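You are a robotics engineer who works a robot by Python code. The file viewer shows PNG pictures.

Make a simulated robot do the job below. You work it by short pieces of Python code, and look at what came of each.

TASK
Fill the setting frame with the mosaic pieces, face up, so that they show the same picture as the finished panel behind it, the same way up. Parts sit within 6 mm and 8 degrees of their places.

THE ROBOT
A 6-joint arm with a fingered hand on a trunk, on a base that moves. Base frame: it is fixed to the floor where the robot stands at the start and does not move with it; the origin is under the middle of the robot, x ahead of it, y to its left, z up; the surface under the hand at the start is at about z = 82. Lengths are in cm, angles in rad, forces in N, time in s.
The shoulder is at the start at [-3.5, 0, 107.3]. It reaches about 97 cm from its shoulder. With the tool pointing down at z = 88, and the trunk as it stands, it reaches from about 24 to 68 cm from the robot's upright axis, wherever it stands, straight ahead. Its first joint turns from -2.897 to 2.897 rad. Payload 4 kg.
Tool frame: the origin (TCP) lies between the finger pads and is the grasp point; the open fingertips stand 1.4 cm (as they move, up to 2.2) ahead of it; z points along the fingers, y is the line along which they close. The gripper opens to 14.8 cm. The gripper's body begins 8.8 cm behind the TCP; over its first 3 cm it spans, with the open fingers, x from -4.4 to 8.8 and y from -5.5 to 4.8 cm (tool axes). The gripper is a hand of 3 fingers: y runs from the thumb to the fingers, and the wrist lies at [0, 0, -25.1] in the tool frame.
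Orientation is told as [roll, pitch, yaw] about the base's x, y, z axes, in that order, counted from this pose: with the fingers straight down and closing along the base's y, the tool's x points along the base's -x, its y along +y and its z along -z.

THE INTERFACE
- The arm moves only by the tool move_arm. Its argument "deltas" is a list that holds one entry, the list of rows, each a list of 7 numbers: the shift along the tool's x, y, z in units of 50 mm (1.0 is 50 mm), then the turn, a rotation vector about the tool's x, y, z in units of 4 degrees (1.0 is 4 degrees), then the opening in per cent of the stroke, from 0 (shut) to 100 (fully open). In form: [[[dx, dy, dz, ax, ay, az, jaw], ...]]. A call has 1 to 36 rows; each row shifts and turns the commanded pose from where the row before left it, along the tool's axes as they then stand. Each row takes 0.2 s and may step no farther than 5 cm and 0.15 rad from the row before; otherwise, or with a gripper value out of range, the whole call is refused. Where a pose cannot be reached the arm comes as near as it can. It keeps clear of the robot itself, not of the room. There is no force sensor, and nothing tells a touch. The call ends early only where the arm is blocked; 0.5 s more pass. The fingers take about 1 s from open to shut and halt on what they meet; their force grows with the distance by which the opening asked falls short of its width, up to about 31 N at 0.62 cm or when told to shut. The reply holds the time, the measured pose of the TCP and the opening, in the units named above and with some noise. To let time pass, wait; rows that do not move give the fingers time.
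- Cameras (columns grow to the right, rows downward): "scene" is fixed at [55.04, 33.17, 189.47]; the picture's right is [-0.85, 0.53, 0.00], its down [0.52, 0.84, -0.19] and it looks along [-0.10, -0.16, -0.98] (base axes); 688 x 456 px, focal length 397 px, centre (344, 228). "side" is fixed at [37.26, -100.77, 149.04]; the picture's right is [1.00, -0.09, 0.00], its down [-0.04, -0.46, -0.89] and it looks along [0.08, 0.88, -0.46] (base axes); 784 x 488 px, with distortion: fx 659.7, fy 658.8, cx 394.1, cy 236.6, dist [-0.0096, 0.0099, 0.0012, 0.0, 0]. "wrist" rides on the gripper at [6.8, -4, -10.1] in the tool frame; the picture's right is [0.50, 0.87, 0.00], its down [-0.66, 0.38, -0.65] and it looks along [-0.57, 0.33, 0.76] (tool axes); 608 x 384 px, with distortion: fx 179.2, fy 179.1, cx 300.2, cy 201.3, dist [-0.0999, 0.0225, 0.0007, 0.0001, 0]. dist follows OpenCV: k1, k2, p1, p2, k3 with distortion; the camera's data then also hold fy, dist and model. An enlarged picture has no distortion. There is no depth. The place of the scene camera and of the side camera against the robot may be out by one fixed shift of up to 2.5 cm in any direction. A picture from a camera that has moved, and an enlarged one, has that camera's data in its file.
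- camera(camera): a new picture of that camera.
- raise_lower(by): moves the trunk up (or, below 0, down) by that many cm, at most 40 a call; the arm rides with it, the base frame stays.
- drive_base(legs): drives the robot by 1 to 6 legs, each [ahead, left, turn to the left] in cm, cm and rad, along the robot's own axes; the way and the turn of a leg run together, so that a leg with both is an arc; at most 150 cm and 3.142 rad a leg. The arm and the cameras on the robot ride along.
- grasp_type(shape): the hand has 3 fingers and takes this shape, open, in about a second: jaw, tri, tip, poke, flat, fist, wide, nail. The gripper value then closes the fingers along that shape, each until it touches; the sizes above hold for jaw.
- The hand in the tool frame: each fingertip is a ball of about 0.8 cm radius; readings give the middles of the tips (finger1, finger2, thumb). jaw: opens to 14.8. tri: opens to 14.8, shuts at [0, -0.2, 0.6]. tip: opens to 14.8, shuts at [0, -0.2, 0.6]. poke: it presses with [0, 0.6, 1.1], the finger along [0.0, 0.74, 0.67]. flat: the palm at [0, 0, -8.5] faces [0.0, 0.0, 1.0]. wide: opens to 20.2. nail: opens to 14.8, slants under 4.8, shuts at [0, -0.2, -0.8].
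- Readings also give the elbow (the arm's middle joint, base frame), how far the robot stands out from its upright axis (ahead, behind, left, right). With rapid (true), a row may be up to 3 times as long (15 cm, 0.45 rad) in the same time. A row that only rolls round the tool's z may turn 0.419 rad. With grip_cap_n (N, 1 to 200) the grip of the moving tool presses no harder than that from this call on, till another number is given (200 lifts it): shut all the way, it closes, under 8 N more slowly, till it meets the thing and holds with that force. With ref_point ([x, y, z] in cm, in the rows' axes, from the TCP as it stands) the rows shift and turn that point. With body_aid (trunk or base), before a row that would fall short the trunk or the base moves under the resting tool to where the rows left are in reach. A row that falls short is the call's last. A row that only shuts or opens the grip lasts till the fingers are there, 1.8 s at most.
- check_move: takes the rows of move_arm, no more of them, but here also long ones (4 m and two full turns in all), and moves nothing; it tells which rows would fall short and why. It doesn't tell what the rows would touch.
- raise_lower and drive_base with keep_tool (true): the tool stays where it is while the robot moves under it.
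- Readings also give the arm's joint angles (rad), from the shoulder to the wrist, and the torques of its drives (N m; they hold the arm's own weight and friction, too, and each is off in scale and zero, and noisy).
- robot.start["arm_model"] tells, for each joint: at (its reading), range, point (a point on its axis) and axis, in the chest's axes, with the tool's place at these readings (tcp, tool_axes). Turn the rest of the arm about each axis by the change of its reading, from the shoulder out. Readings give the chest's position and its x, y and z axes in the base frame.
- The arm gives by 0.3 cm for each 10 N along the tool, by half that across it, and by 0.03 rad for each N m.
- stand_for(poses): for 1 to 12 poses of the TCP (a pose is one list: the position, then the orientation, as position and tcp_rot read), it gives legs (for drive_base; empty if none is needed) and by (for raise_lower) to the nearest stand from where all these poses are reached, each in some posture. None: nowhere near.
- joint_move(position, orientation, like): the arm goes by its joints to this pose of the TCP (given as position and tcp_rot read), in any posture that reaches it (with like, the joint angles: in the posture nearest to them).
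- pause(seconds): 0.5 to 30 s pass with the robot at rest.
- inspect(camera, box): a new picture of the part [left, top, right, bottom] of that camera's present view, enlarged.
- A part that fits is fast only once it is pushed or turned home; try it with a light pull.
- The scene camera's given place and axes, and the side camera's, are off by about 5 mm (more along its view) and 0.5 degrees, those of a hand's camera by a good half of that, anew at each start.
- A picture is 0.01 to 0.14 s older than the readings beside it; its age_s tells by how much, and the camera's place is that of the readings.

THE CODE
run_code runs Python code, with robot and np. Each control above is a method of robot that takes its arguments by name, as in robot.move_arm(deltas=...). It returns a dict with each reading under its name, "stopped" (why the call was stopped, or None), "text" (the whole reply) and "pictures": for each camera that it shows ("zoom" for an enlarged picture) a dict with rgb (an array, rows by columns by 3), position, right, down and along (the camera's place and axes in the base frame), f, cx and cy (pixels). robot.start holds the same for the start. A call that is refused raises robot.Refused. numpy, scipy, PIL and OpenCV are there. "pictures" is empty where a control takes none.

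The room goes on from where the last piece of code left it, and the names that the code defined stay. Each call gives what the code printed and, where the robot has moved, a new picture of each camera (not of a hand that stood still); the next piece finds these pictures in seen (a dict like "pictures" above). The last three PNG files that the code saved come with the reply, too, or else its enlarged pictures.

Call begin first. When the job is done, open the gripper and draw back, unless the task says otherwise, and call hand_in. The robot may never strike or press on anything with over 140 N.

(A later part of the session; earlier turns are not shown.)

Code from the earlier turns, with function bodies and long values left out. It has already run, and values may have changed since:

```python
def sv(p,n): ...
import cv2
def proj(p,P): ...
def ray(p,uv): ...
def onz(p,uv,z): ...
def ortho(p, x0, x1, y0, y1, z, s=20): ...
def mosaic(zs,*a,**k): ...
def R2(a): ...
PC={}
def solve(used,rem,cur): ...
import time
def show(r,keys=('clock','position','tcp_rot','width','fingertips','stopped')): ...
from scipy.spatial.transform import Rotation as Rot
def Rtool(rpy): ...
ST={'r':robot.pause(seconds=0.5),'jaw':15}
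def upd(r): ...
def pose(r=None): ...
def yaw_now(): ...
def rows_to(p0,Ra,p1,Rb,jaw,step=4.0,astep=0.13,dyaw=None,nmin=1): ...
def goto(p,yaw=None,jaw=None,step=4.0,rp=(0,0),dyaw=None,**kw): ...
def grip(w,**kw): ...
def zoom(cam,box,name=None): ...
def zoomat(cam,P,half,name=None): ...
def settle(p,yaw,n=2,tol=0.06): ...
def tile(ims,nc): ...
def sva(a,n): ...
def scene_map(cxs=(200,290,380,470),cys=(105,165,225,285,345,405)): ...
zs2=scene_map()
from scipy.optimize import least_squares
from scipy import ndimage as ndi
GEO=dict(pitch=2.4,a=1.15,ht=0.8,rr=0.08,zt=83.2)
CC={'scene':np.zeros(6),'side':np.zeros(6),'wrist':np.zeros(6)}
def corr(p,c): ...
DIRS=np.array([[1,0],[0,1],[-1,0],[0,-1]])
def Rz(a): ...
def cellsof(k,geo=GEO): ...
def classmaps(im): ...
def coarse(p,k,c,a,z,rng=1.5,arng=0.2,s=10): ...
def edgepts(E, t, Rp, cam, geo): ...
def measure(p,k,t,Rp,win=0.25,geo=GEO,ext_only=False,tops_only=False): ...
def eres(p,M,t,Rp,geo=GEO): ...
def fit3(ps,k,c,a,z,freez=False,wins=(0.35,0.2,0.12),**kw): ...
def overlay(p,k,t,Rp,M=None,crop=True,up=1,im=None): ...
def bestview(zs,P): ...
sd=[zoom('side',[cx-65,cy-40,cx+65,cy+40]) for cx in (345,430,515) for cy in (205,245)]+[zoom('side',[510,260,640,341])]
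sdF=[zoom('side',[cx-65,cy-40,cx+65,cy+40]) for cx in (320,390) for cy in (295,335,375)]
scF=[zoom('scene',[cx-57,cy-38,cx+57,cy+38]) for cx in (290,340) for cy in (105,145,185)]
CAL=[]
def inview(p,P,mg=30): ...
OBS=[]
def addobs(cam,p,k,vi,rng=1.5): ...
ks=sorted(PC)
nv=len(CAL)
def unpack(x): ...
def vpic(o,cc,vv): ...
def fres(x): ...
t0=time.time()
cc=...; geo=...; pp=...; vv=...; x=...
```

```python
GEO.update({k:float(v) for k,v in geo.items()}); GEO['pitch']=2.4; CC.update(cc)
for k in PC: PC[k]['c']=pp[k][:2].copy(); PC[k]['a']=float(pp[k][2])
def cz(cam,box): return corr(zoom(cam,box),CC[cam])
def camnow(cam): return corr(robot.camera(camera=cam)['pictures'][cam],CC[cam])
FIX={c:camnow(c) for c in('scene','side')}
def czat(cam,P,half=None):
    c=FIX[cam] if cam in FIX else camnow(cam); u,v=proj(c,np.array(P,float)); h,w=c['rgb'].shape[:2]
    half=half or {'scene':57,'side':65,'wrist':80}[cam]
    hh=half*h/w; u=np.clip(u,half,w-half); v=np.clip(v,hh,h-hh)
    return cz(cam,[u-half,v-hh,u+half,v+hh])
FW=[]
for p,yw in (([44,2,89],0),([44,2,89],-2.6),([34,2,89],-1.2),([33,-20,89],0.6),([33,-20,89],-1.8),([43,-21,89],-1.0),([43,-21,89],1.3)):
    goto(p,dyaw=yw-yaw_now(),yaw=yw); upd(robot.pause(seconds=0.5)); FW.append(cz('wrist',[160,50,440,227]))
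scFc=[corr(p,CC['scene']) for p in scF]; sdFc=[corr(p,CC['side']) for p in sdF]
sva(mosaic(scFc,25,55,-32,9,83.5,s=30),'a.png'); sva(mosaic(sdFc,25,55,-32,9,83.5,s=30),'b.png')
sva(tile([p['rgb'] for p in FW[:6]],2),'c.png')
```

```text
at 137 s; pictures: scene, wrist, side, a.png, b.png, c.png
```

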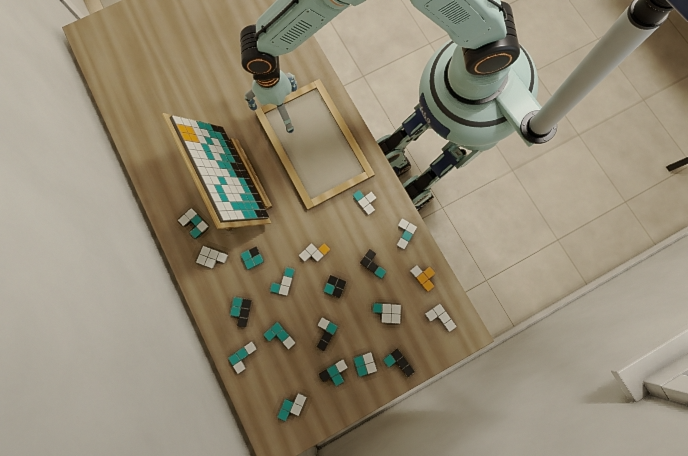

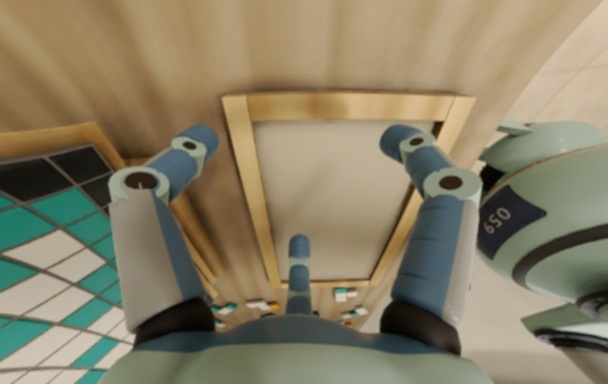

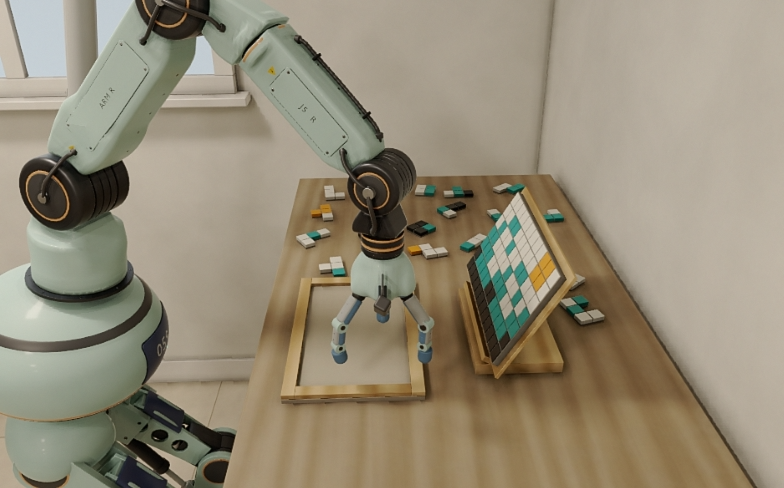

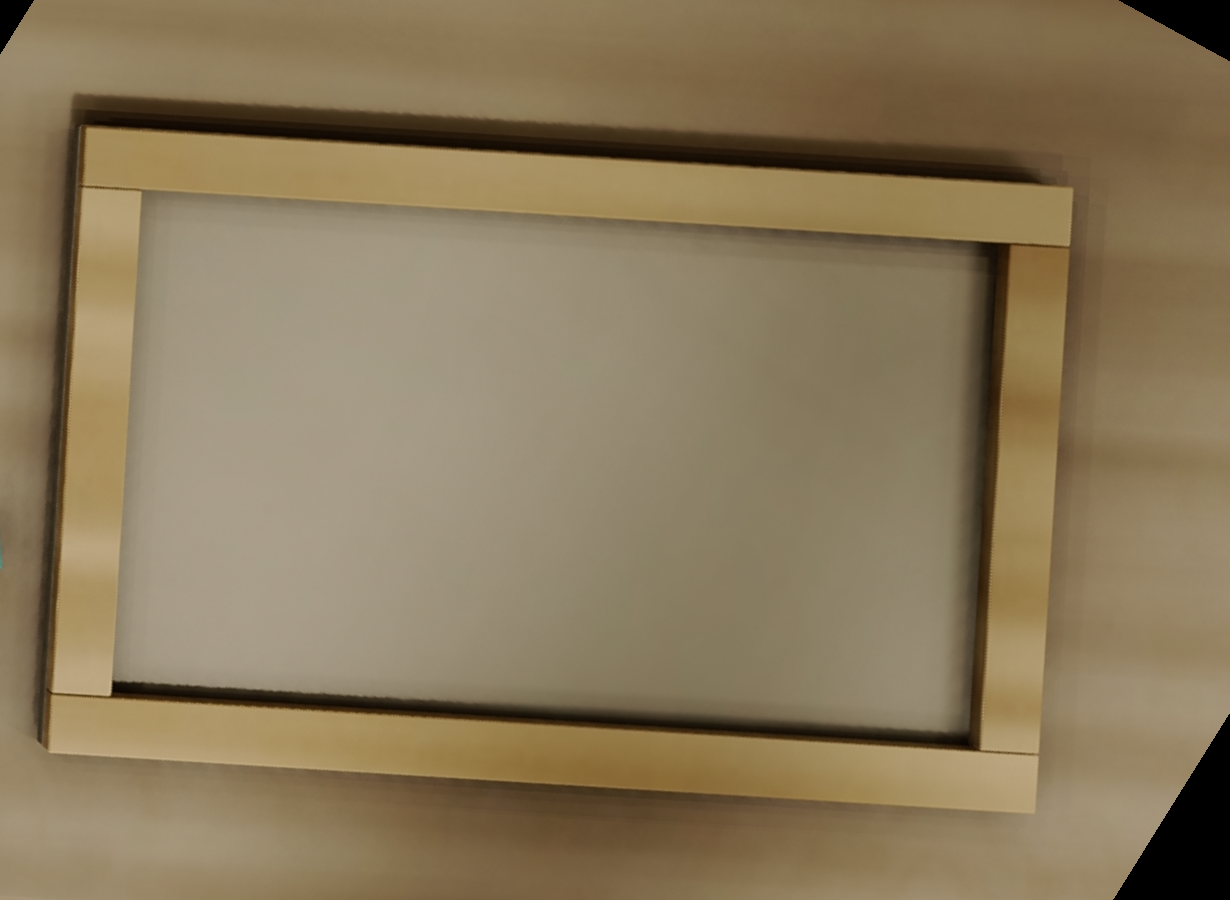

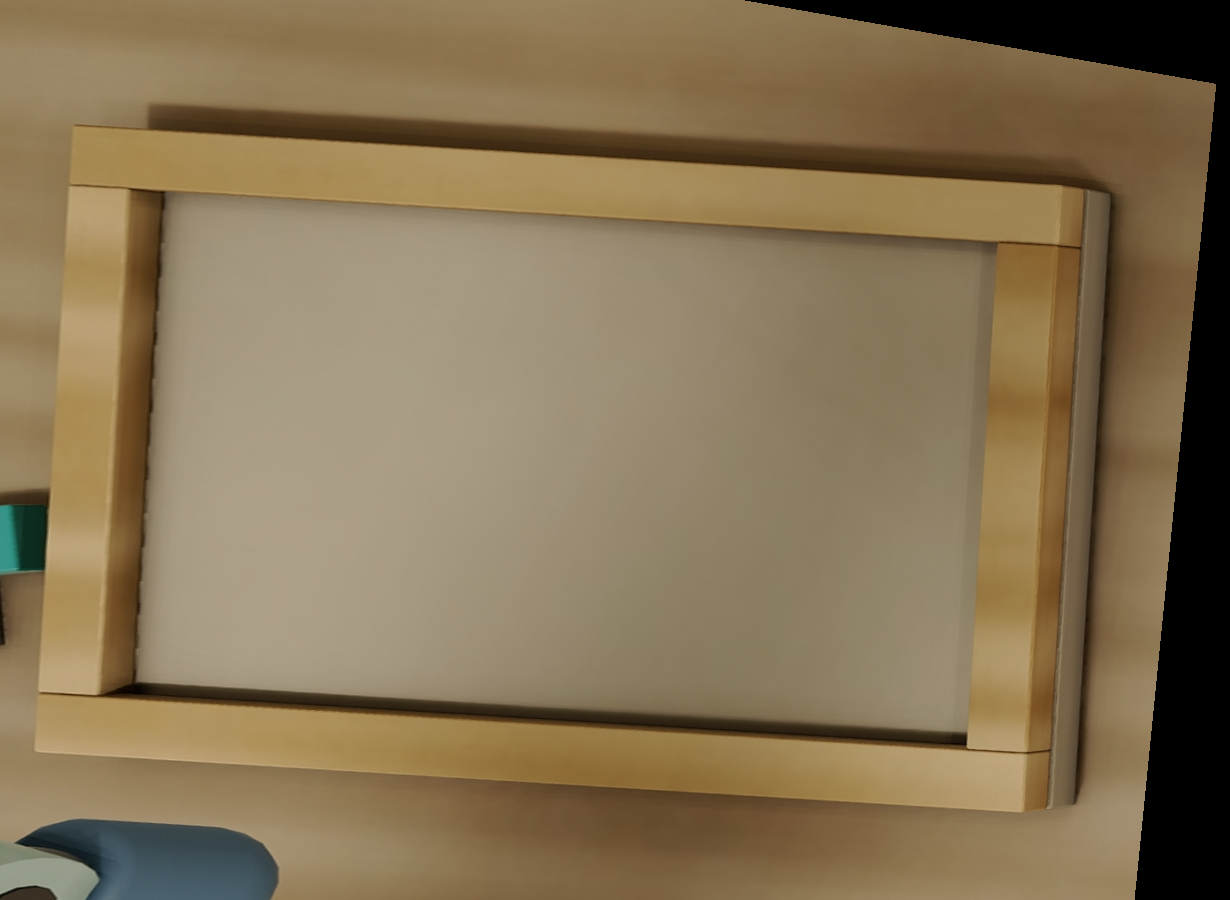

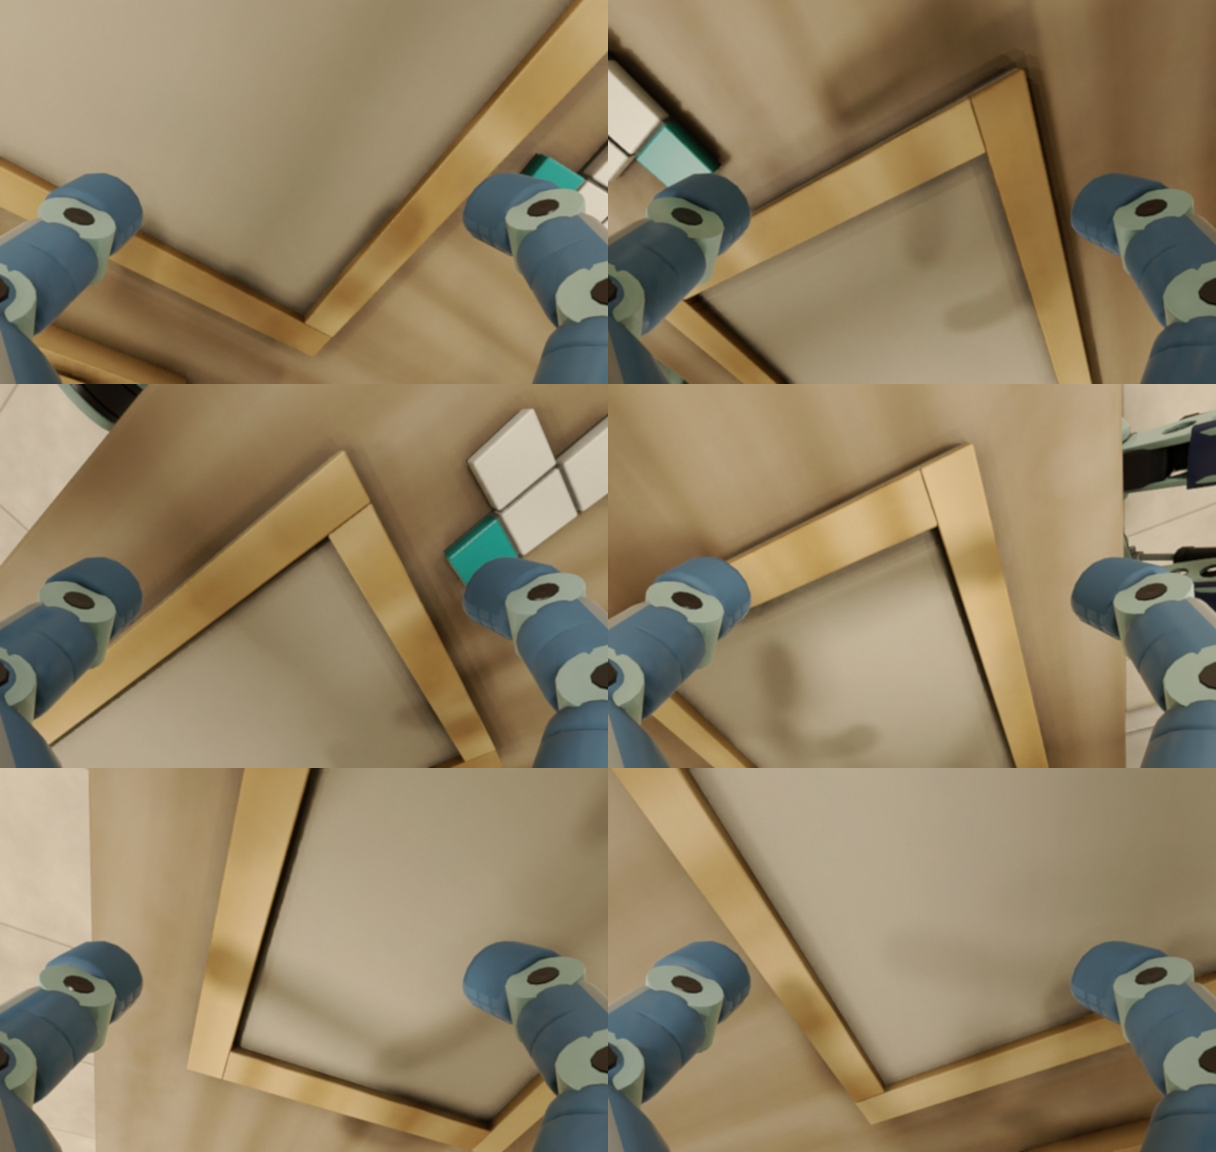

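```python
def fr_pts(E,F):
    # E: nx,ny,s,kind(0 inner top,1 inner bottom)
    n=E[:,:2]; tg=np.stack([-n[:,1],n[:,0]],1); half=np.where(np.abs(n[:,0])>0.5,F[3],F[4])
    xy=n*half[:,None]+tg*E[:,2:3]; z=np.where(E[:,3]==0,F[5],F[6])
    return np.column_stack([xy@R2(F[2]).T+F[:2],z])
def fr_meas(p,F,win=0.25):
    E=[]
    for d in DIRS:
        L=(F[4] if d[0] else F[3])-1.0
        for s in np.arange(-L,L,0.8):
            e=np.array([[*d,s,0.]]); P=fr_pts(e,F)[0]; v=p['position']-P; th=np.arctan2(v[:2]@(R2(F[2])@d),v[2])
            if th>0.03: E.append([*d,s,0])
            elif th<-0.03: E.append([*d,s,1])
    E=np.array(E,float); E1=E.copy(); E1[:,2]+=0.35; P=fr_pts(E,F); uv=proj(p,P); tv=proj(p,fr_pts(E1,F))-uv
    nv=np.stack([-tv[:,1],tv[:,0]],1); nv/=np.linalg.norm(nv,axis=1)[:,None]
    o=proj(p,P+0.1*np.column_stack([E[:,:2]@R2(F[2]).T,np.zeros(len(E))]))-uv; nv*=np.sign((o*nv).sum(1))[:,None]
    dep=(P-p['position'])@p['along']; sc=p['f']/dep; im=np.asarray(p['rgb']).astype('float32'); h,w=im.shape[:2]; res=[]
    for i in range(len(E)):
        if dep[i]<3: continue
        W_=max(win*sc[i],2.5); ds=np.arange(-W_-3,W_+3.01,0.5)
        pts=uv[i]+ds[:,None,None]*nv[i]+np.linspace(-1,1,9)[None,:,None]*tv[i]-0.5
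        if pts.min()<1 or pts[...,0].max()>w-2 or pts[...,1].max()>h-2: continue
        pr=cv2.remap(im,pts[...,0].astype('float32'),pts[...,1].astype('float32'),cv2.INTER_LINEAR).mean(1)
        if (pr[:,2]>pr[:,0]).any() or (pr[:,1]>pr[:,0]+2).any(): continue
        sat=(pr[:,0]-pr[:,2])/(pr[:,0]+1)
        if sat[-1]<0.33: continue
        e=ndi.gaussian_filter1d(pr[:,0]-pr[:,2],1.6,order=1)*2
        if E[i,3]==1:
            if sat[0]>0.33 or pr[0,0]<90: continue
            e=-ndi.gaussian_filter1d(pr[:,2],1.6,order=1)*2
        e=np.where(np.abs(ds)<=W_,e,-9); j=int(np.argmax(e))
        if e[j]<5 or e[j-1]==-9 or e[j+1]==-9: continue
        dj=0.5*(e[j-1]-e[j+1])/(e[j-1]-2*e[j]+e[j+1]-1e-9)
        res.append([*E[i],*(uv[i]+(ds[j]+dj*0.5)*nv[i]),*nv[i],sc[i]])
    return np.array(res).reshape(-1,9)
def fr_res(p,M,F): return ((proj(p,fr_pts(M[:,:4],F))-M[:,4:6])*M[:,6:8]).sum(1)/M[:,8] if len(M) else np.zeros(0)
F=np.array([55-470/30+0.03,9-561/30+0.09,-0.0618,8.43,14.46,83.72,83.0])
views=scFc+sdFc+FW
for win in (0.3,0.2,0.15):
    Ms=[fr_meas(p,F,win) for p in views]
    F=least_squares(lambda F:np.concatenate([fr_res(p,M,F) for p,M in zip(views,Ms)]),F,loss='soft_l1',f_scale=0.02).x; print(F)
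for i,(p,M) in enumerate(zip(views,Ms)):
    r_=fr_res(p,M,F); print(i,{tuple(int(v) for v in key):(int(mk.sum()),round(float(np.median(r_[mk])),3)) for key in {tuple(m_[[0,1,3]]) for m_ in M} for mk in [(M[:,[0,1,3]]==key).all(1)]})
# piece backing: enlarge side view
p=czat('side',np.append(PC[17]['c'],83)); 
o=overlay(p,17,np.append(PC[17]['c'],82.17),Rz(PC[17]['a']),up=4); sva(o,'a.png')
```

```text
[39.387 -9.631 -0.062  8.425 14.454 83.761 83.023]
[39.384 -9.638 -0.062  8.427 14.451 83.763 83.024]
[39.385 -9.655 -0.062  8.424 14.426 83.756 83.048]
0 {(1, 0, 0): (11, -0.001)}
1 {(1, 0, 0): (28, -0.002)}
2 {(1, 0, 0): (19, -0.003), (0, 1, 0): (12, -0.106)}
3 {}
4 {(1, 0, 0): (13, -0.004), (0, 1, 0): (5, -0.102)}
5 {(1, 0, 0): (19, -0.004), (0, 1, 0): (18, -0.103)}
6 {(0, 1, 1): (15, -0.0)}
7 {}
8 {(0, -1, 0): (15, 0.004)}
9 {(1, 0, 1): (18, 0.001), (0, 1, 1): (17, -0.001)}
10 {(1, 0, 1): (16, 0.001)}
11 {(0, -1, 0): (14, 0.008)}
12 {(1, 0, 1): (2, -0.028)}
13 {(1, 0, 1): (8, 0.032), (0, 1, 0): (16, 0.063)}
14 {(-1, 0, 0): (25, -0.003), (0, 1, 0): (19, 0.033)}
15 {(1, 0, 1): (1, 0.025), (0, -1, 0): (10, 0.032)}
16 {(0, -1, 1): (10, -0.059)}
17 {(1, 0, 1): (6, -0.02), (0, -1, 1): (16, 0.023)}
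18 {(1, 0, 1): (9, 0.016), (0, -1, 0): (19, -0.036)}
at 137 s; pictures: a.png
```

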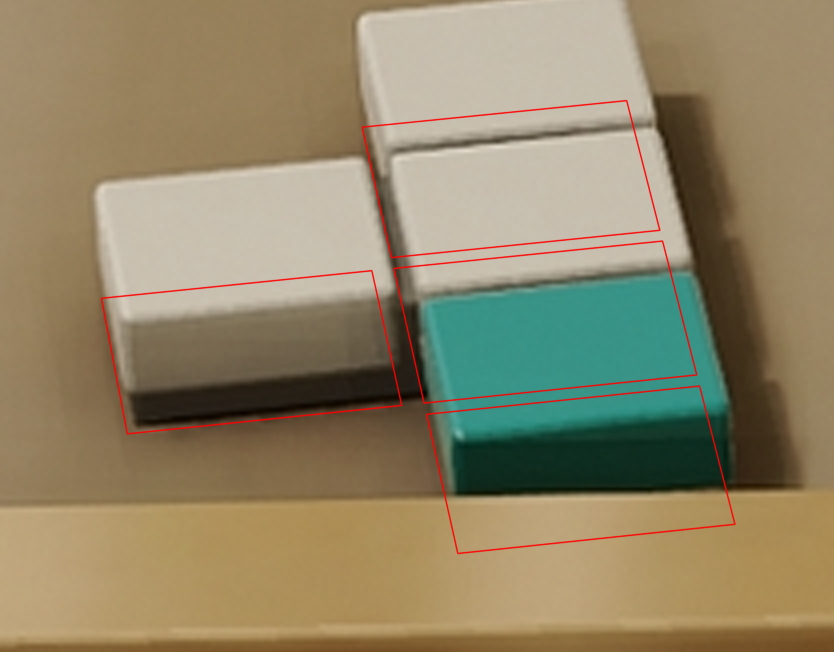

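```python
ZT=83.267; ZTAB=82.26
goto([36,-5,95],0); goto([33,20,92],0)
# L corner grasp: find corner cell and the concave diagonal
def corner_of(k):
    g=PC[k]['g']; gs={tuple(x) for x in g}; out=[]
    for x in g:
        for d in ((1,1),(1,-1),(-1,1),(-1,-1)):
            if (x[0]+d[0],x[1]) in gs and (x[0],x[1]+d[1]) in gs and (x[0]+d[0],x[1]+d[1]) not in gs: out.append(((x-g.mean(0))*2.4,np.array(d)))
    return out
cc_,d=corner_of(20)[0]; gl=cc_+0.295*d; ang=np.arctan2(d[1],d[0])+PC[20]['a']
gp=PC[20]['c']+R2(PC[20]['a'])@gl
# thumb points along base angle yaw-90deg
print(gp,[round((ang+np.pi/2+j*2*np.pi/3+np.pi)%(2*np.pi)-np.pi,3) for j in range(3)])
yw=min([(ang+np.pi/2+j*2*np.pi/3+np.pi)%(2*np.pi)-np.pi for j in range(3)],key=lambda y:abs(y+0.6))
T_=np.array([*gp,86.5])
grip(36)
for i in range(6):
    r=goto(T_,yw); print((np.array(r['position'])-T_).round(2),np.round(np.array(r['tcp_rot'])-[0,0,yw],3),r['clock'])
def tipsw(r=None):
    r=r or ST['r']; p,Rm=pose(r); return np.array(r['fingertips'])@Rm.T+p
def drawtips(p,im,up=1,rad=0.8):
    for t in tipsw():
        uv=proj(p,t)*up-0.5; cv2.circle(im,tuple(np.round(uv*16).astype(int)),int(16*up*rad*p['f']/((t-p['position'])@p['along'])),(255,255,0),1,cv2.LINE_AA,4)
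    return im
p=czat('side',T_); sva(drawtips(p,p['rgb'].astype('uint8').copy()),'a.png')
p=czat('wrist',T_-[0,0,2],70); sva(drawtips(p,cv2.resize(p['rgb'].astype('uint8'),None,fx=2,fy=2),2),'b.png')
```

```text
[30.125 25.218] [np.float64(1.257), np.float64(-2.932), np.float64(-0.838)]
[0.42 0.49 0.15] [-0.004  0.001 -0.009] 144.8
[-0.11  0.03  0.07] [ 0.011 -0.004 -0.001] 145.3
[ 0.11 -0.16 -0.07] [-0.003  0.004  0.009] 145.7
[-0.12  0.07 -0.02] [-0.001  0.003  0.001] 146.2
[ 0.14 -0.05  0.03] [ 0.002 -0.006 -0.002] 146.7
[0.08 0.13 0.  ] [-0.003  0.     0.001] 147.2
at 147 s; pictures: scene, wrist, side, a.png, b.png
```

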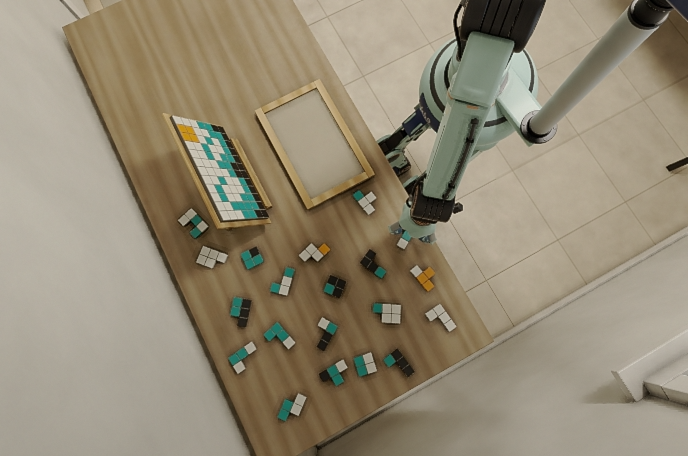

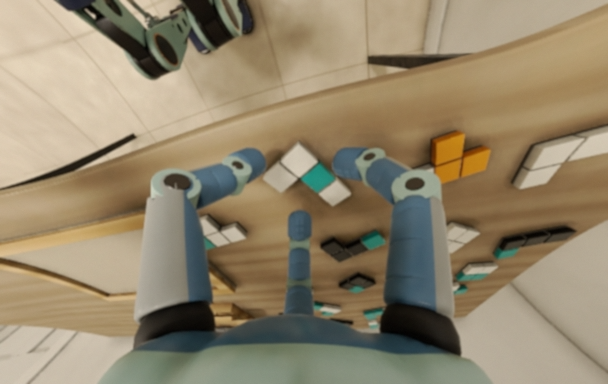

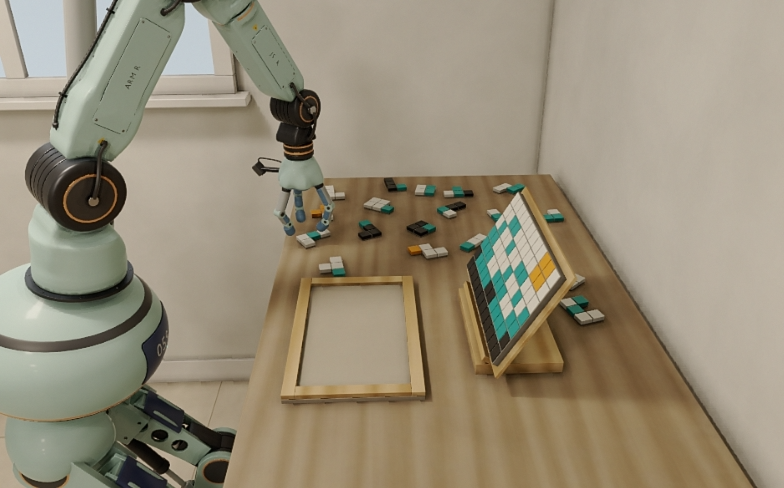

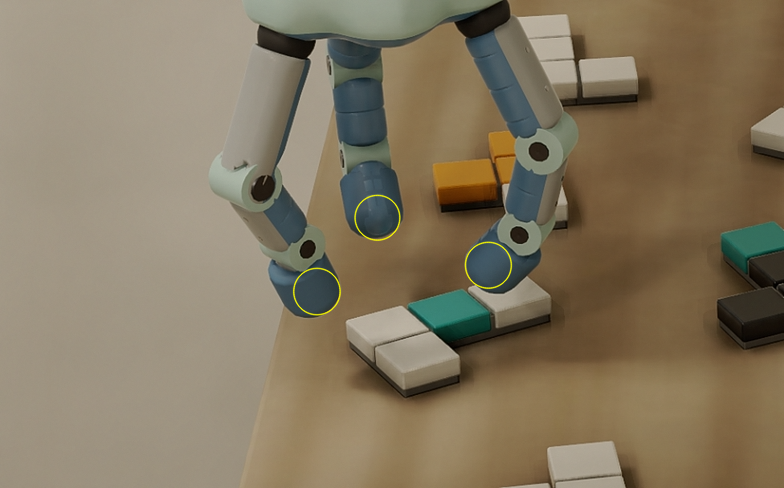

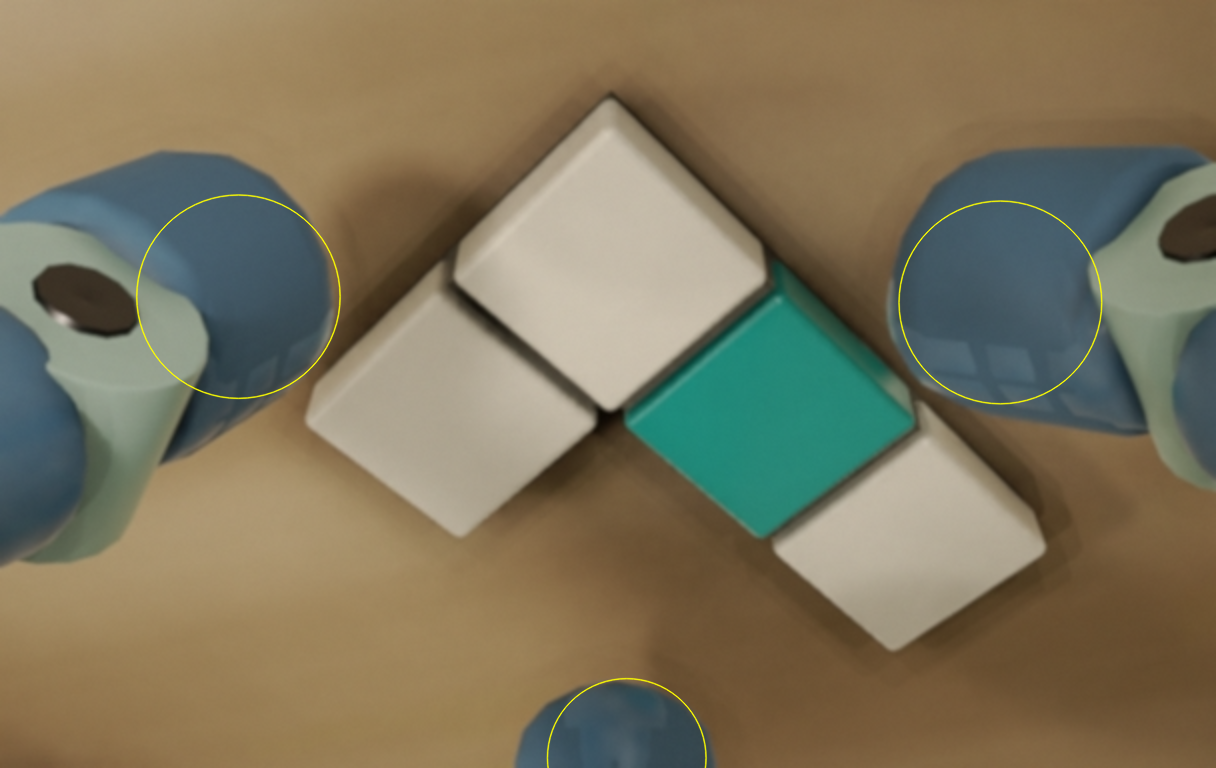

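```python
def rel(d,dy=0,n=1,jaw=None,drp=(0,0),extra=0,**kw):
    p0,Ra=pose()
    if jaw is not None: ST['jaw']=jaw
    rv=Ra.T@np.array([drp[0],drp[1],dy])
    row=[float(v) for v in list(Ra.T@np.array(d,float)/5/n)+list(np.degrees(rv)/4/n)+[ST['jaw']]]
    return upd(robot.move_arm(deltas=[[row]*n+[[0,0,0,0,0,0,ST['jaw']]]*extra],**kw))
def look20():
    p=cz('wrist',[230,125,370,213]); x,Ms,e,n=fit3([p],20,PC[20]['c'],PC[20]['a'],ZT)
    return x[:3]-[*PC[20]['c'],PC[20]['a']],p['position']
last=np.array(ST['r']['position'])
seq=[[0,0,0]]*3+[[0.05,0,0]]*4+[[-0.05,0,0]]*4+[[0,0.05,0]]*4+[[0,-0.05,0]]*4+[[0,0,-0.2]]*3+[[0,0,0.2]]*3
for d in seq:
    r=rel(d); q=np.array(r['position']); r2=upd(robot.pause(seconds=0.5)); q2=np.array(r2['position']); e,cp=look20()
    print(d,(q-T_).round(2),(q2-T_).round(2),np.round(np.array(r2['tcp_rot'])-[0,0,yw],3),'cam',e.round(3),r['clock'])
```

```text
[0, 0, 0] [ 0.08  0.14 -0.01] [ 0.08  0.14 -0.01] [-0.003  0.002  0.001] cam [-0.067  0.025 -0.001] 147.5
[0, 0, 0] [ 0.08  0.14 -0.01] [ 0.08  0.14 -0.01] [-0.003  0.002  0.001] cam [-0.067  0.025 -0.001] 148.3
[0, 0, 0] [ 0.08  0.14 -0.01] [ 0.08  0.14 -0.01] [-0.003  0.002  0.001] cam [-0.067  0.024 -0.001] 149.1
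[0.05, 0, 0] [ 0.06  0.07 -0.15] [ 0.07  0.07 -0.15] [-0.003  0.002  0.001] cam [-0.024 -0.014  0.002] 150.0
[0.05, 0, 0] [ 0.09  0.15 -0.09] [ 0.09  0.15 -0.09] [-0.003  0.002  0.001] cam [-0.059 -0.018  0.001] 151.0
[0.05, 0, 0] [ 0.08  0.23 -0.23] [ 0.08  0.22 -0.23] [-0.003  0.002  0.001] cam [-0.044 -0.021  0.001] 152.0
[0.05, 0, 0] [ 0.08  0.23 -0.23] [ 0.08  0.23 -0.23] [-0.003  0.002  0.001] cam [-0.053 -0.022  0.001] 152.8
[-0.05, 0, 0] [ 0.08  0.23 -0.23] [ 0.08  0.23 -0.23] [-0.003  0.002  0.001] cam [-0.044 -0.021  0.001] 153.6
[-0.05, 0, 0] [-0.02  0.07 -0.11] [-0.02  0.07 -0.11] [-0.003  0.002  0.001] cam [-0.006  0.028  0.   ] 154.7
[-0.05, 0, 0] [ 0.06  0.08 -0.08] [ 0.07  0.09 -0.09] [-0.003  0.002  0.001] cam [-0.029 -0.023  0.   ] 155.6
[-0.05, 0, 0] [ 0.18  0.16 -0.12] [ 0.19  0.15 -0.11] [-0.003  0.002  0.001] cam [-0.095 -0.054  0.001] 156.8
[0, 0.05, 0] [0.05 0.11 0.01] [ 0.03  0.06 -0.03] [-0.003  0.002  0.001] cam [-0.042  0.095  0.   ] 157.9
[0, 0.05, 0] [-0.16  0.24 -0.05] [-0.16  0.24 -0.05] [-0.003  0.002  0.001] cam [-0.049 -0.054 -0.001] 158.8
[0, 0.05, 0] [-0.16  0.24 -0.05] [-0.16  0.24 -0.05] [-0.003  0.002  0.001] cam [-0.049 -0.053 -0.001] 159.6
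[0, 0.05, 0] [-0.16  0.24 -0.05] [-0.2   0.22 -0.1 ] [-0.003  0.002  0.001] cam [-0.039  0.003  0.001] 160.4
[0, -0.05, 0] [-0.06  0.29 -0.06] [-0.06  0.3  -0.06] [-0.003  0.002  0.001] cam [-0.074  0.12   0.001] 161.3
[0, -0.05, 0] [ 0.02  0.13 -0.01] [ 0.02  0.14 -0.01] [-0.003  0.002  0.001] cam [0.093 0.006 0.002] 162.3
[0, -0.05, 0] [-0.04  0.12  0.03] [-0.04  0.12  0.01] [-0.003  0.002  0.001] cam [-0.02  -0.003 -0.   ] 163.3
[0, -0.05, 0] [-0.04  0.12  0.01] [-0.04  0.12  0.01] [-0.003  0.002  0.001] cam [-0.019  0.003 -0.   ] 164.1
[0, 0, -0.2] [-0.05  0.15 -0.3 ] [-0.05  0.16 -0.25] [-0.003  0.002  0.001] cam [-0.07   0.027 -0.   ] 165.3
[0, 0, -0.2] [-0.01  0.15 -0.34] [-0.02  0.15 -0.34] [-0.003  0.002  0.001] cam [-0.039 -0.046  0.002] 166.3
[0, 0, -0.2] [ 0.1   0.08 -0.69] [ 0.1   0.08 -0.69] [-0.003  0.002  0.001] cam [-0.068 -0.02   0.001] 167.2
[0, 0, 0.2] [-0.1   0.09 -0.55] [-0.09  0.09 -0.55] [-0.003  0.002  0.001] cam [ 0.006  0.063 -0.   ] 168.3
[0, 0, 0.2] [ 0.08  0.05 -0.16] [ 0.1   0.06 -0.17] [-0.003  0.002  0.001] cam [ 0.025 -0.078  0.002] 169.3
[0, 0, 0.2] [-0.12  0.11 -0.08] [-0.11  0.12 -0.08] [-0.003  0.002  0.001] cam [-0.218 -0.012  0.001] 170.3
at 171 s; pictures: scene, wrist, side, 358_zoom.png, 361_zoom.png, 364_zoom.png
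```

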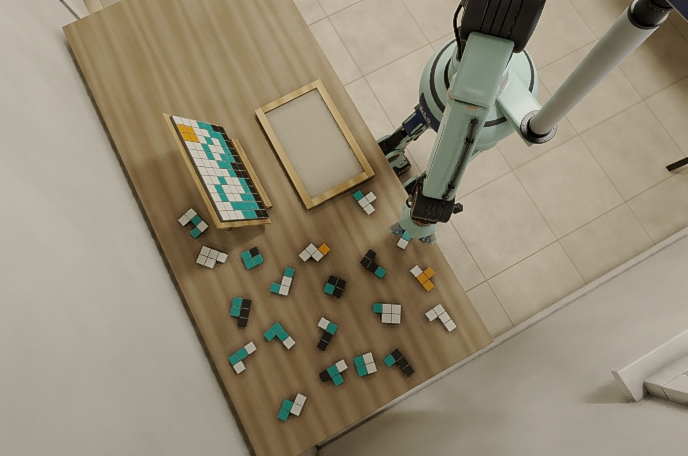

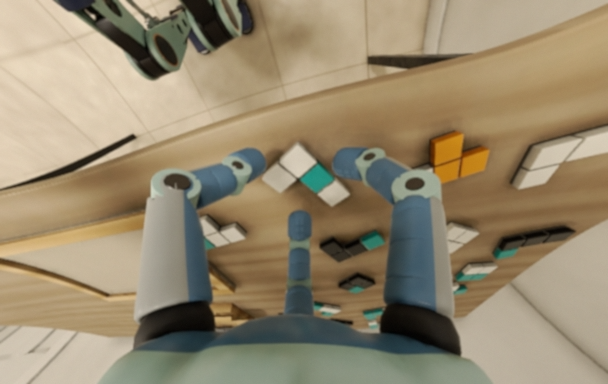

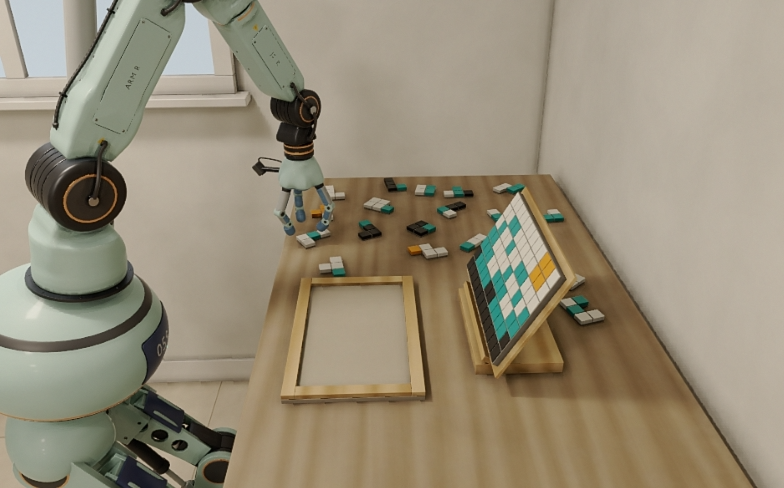

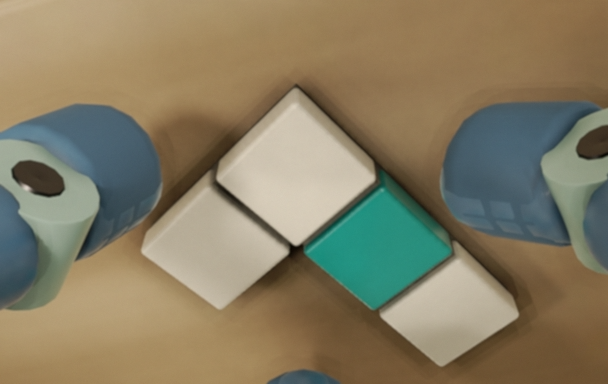

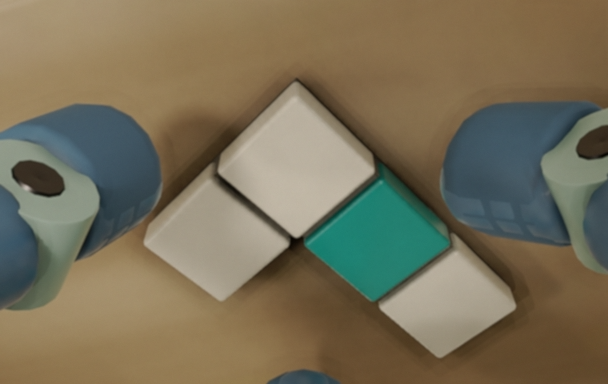

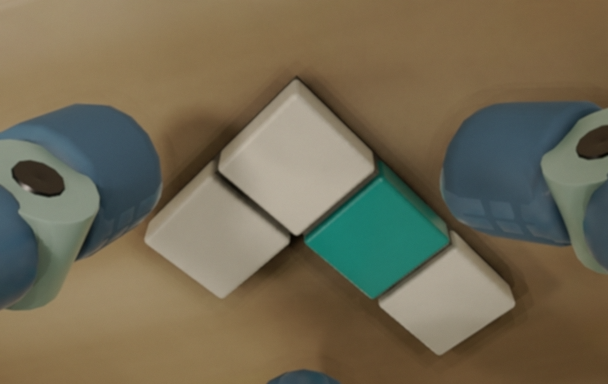

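```python
grip(35)
r=goto([*gp,85.0],yw); r=goto([*gp,83.9],yw,step=0.6); show(r); print(tipsw())
p=czat('side',[*gp,84]); a1=drawtips(p,p['rgb'].astype('uint8').copy())
r=grip(0,grip_cap_n=6); show(r); print(tipsw()); r=upd(robot.pause(seconds=0.5)); show(r)
p=czat('side',[*gp,84]); a2=drawtips(p,p['rgb'].astype('uint8').copy())
w2=cz('wrist',[230,135,370,223])
r=rel([0,0,2.4],n=3); show(r)
p=czat('side',[*gp,84]); a3=drawtips(p,p['rgb'].astype('uint8').copy())
w3=cz('wrist',[230,135,370,223])
sva(tile([a[150:420,200:620] for a in (a1,a2,a3)],3),'a.png'); sva(tile([w2['rgb'],w3['rgb']],2),'b.png')
```

```text
{'clock': 172.6, 'position': [30.12, 25.38, 84.03], 'tcp_rot': [0.0, -0.005, -0.839], 'width': 5.18, 'fingertips': [[2.93, 1.65, 0.61], [-3.05, 1.74, 0.6], [0.0, -3.46, 0.56]], 'stopped': None}
[[29.392 28.66  83.405]
 [33.455 24.271 83.445]
 [27.548 23.066 83.47 ]]
{'clock': 174.3, 'position': [30.09, 25.35, 84.05], 'tcp_rot': [0.001, -0.006, -0.841], 'width': 2.38, 'fingertips': [[1.53, 0.92, 0.5], [-1.86, 1.13, 0.59], [-0.03, -1.89, 0.57]], 'stopped': None}
[[29.758 27.102 83.542]
 [32.175 24.715 83.472]
 [28.704 24.065 83.478]]
{'clock': 174.8, 'position': [30.1, 25.35, 84.05], 'tcp_rot': [0.001, -0.006, -0.841], 'width': 2.37, 'fingertips': [[1.53, 0.92, 0.5], [-1.86, 1.13, 0.59], [-0.03, -1.89, 0.57]], 'stopped': None}
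{'clock': 175.8, 'position': [30.06, 25.32, 86.32], 'tcp_rot': [0.002, -0.006, -0.841], 'width': 2.22, 'fingertips': [[1.45, 0.79, 0.49], [-1.7, 0.91, 0.53], [-0.01, -1.55, 0.42]], 'stopped': None}
at 176 s; pictures: scene, wrist, side, a.png, b.png
```

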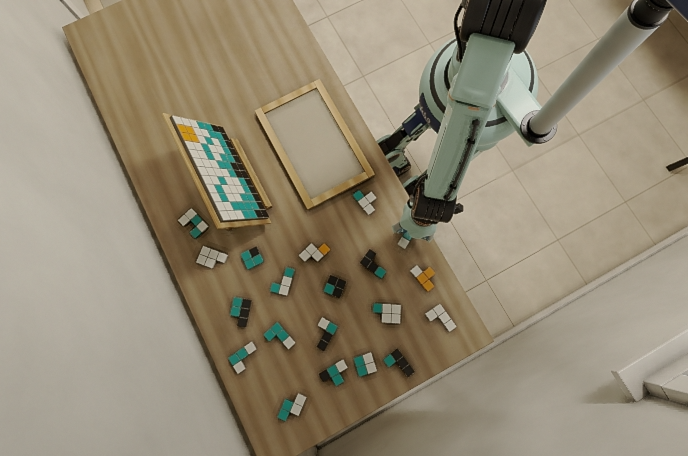

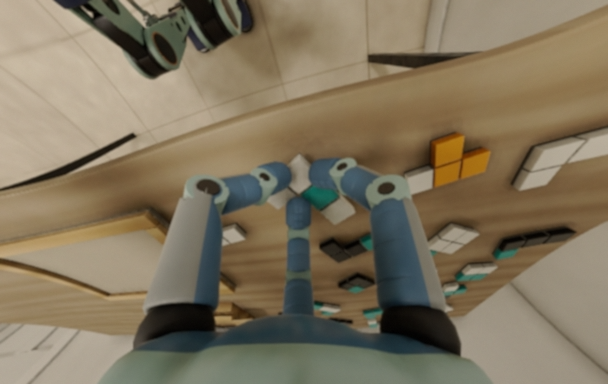

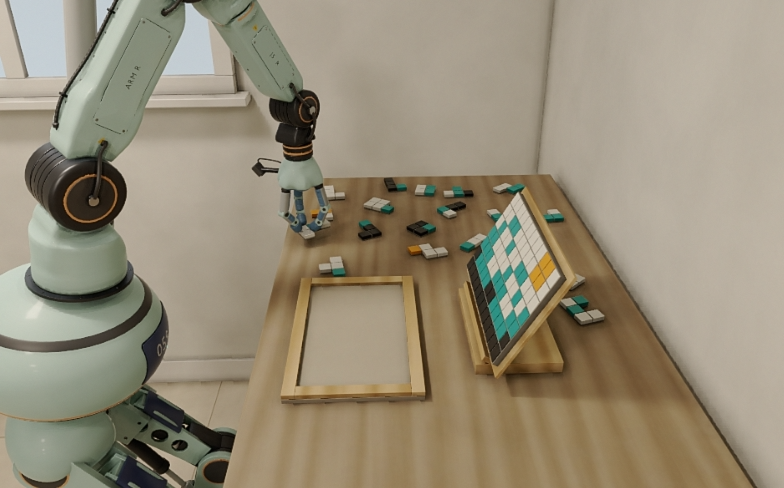

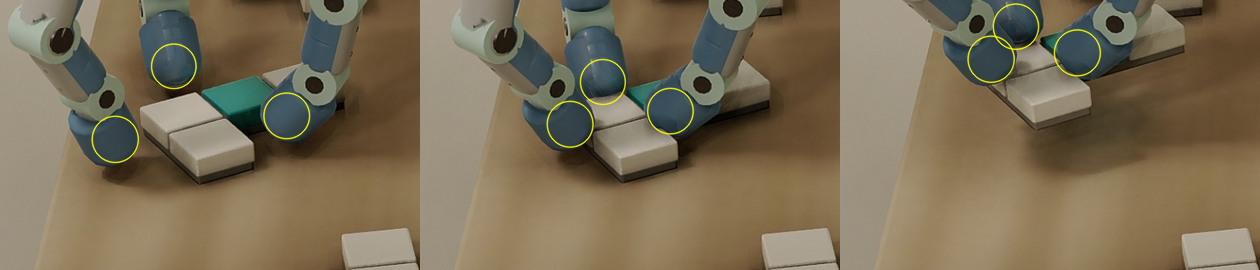

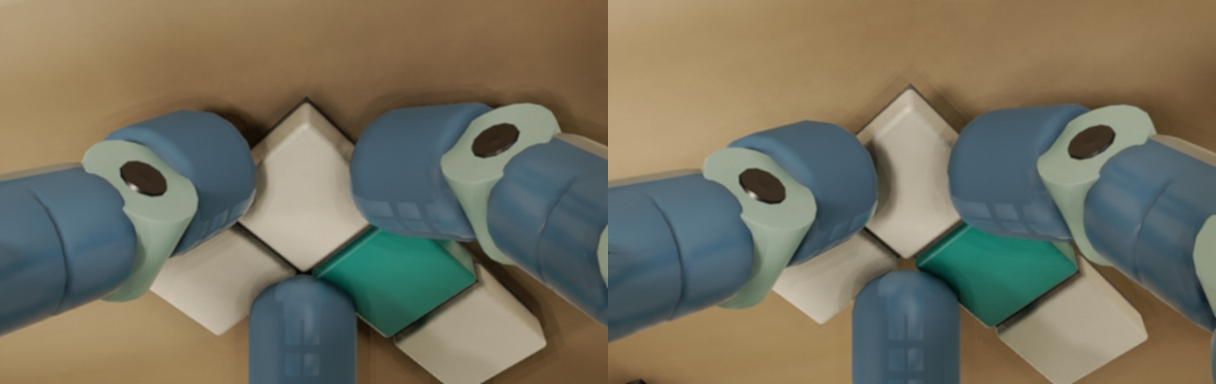

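```python
def Rp6(x): return Rot.from_rotvec([x[3],x[4],0]).as_matrix()@Rz(x[5])
def tipmask(p,M,r=None):
    # drop edge samples that lie near the fingers in the picture
    if len(M)==0: return M
    r=r or ST['r']; P0,Rm=pose(r); keep=np.ones(len(M),bool)
    for t in np.array(r['fingertips']):
        u=np.array([t[0],t[1],0]); u/=np.linalg.norm(u)
        for s,rad in ((0.15,1.05),(0.8,1.1),(1.5,1.1)):
            q=(t+s*(0.72*u+np.array([0,0,-0.69])))@Rm.T+P0; uv=proj(p,q); R_=rad*p['f']/((q-p['position'])@p['along'])
            keep&=np.linalg.norm(M[:,6:8]-uv,axis=1)>R_
    return M[keep]
def fit6(ps,k,x0,wins=(0.45,0.3,0.2,0.12),shifts=None,prior=(1,1,1,0.3,0.3,0.3),wts=None):
    x=np.array(x0,float); wts=wts or [1]*len(ps)
    for win in wins:
        Ms=[tipmask(p,measure(p,k,x[:3],Rp6(x),win)) for p in ps]
        f=lambda x:np.concatenate([w*eres(p,M,x[:3],Rp6(x)) for p,M,w in zip(ps,Ms,wts)]+[0.02*(x-x0)/prior])
        x=least_squares(f,x,loss='soft_l1',f_scale=0.015).x
    return x,Ms,[round(float(np.median(np.abs(eres(p,M,x[:3],Rp6(x))))*1.5),3) if len(M) else None for p,M in zip(ps,Ms)],[len(M) for M in Ms]
WBOX=[215,125,385,232]
x6=np.array([*PC[20]['c'],ZT+2.0,0,0,PC[20]['a']])
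for i in range(3):
    ps=[cz('wrist',WBOX),czat('side',x6[:3]),czat('scene',x6[:3])]
    x6,Ms,e,n=fit6(ps,20,x6); print(x6,e,n,ST['r']['fingertips'],ST['r']['position'])
    xw,_,e,n=fit6(ps[:1],20,x6); print(' wrist only',xw,e,n)
    upd(robot.pause(seconds=3))
sva(tile([overlay(p,20,x6[:3],Rp6(x6),M,up=u) for p,M,u in zip(ps,Ms,(1,2,2))],3),'a.png')
```

```text
[31.635 25.778 85.28  -0.005 -0.013  0.443] [0.019, 0.06, 0.02] [17, 7, 12] [[1.45, 0.79, 0.49], [-1.7, 0.91, 0.53], [-0.01, -1.55, 0.42]] [30.06, 25.32, 86.32]
 wrist only [31.614 25.757 85.241 -0.004 -0.04   0.452] [0.003] [17]
[31.642 25.757 85.256 -0.003 -0.02   0.442] [0.023, 0.055, 0.018] [17, 8, 13] [[1.45, 0.79, 0.49], [-1.7, 0.91, 0.53], [-0.01, -1.55, 0.42]] [30.09, 25.32, 86.3]
 wrist only [31.609 25.752 85.256  0.003 -0.028  0.449] [0.006] [17]
[31.642 25.758 85.256 -0.003 -0.02   0.442] [0.021, 0.054, 0.018] [17, 8, 13] [[1.45, 0.79, 0.49], [-1.7, 0.91, 0.53], [-0.01, -1.55, 0.42]] [30.09, 25.32, 86.3]
 wrist only [31.609 25.753 85.257  0.003 -0.028  0.449] [0.006] [17]
at 185 s; pictures: scene, wrist, side, a.png
```

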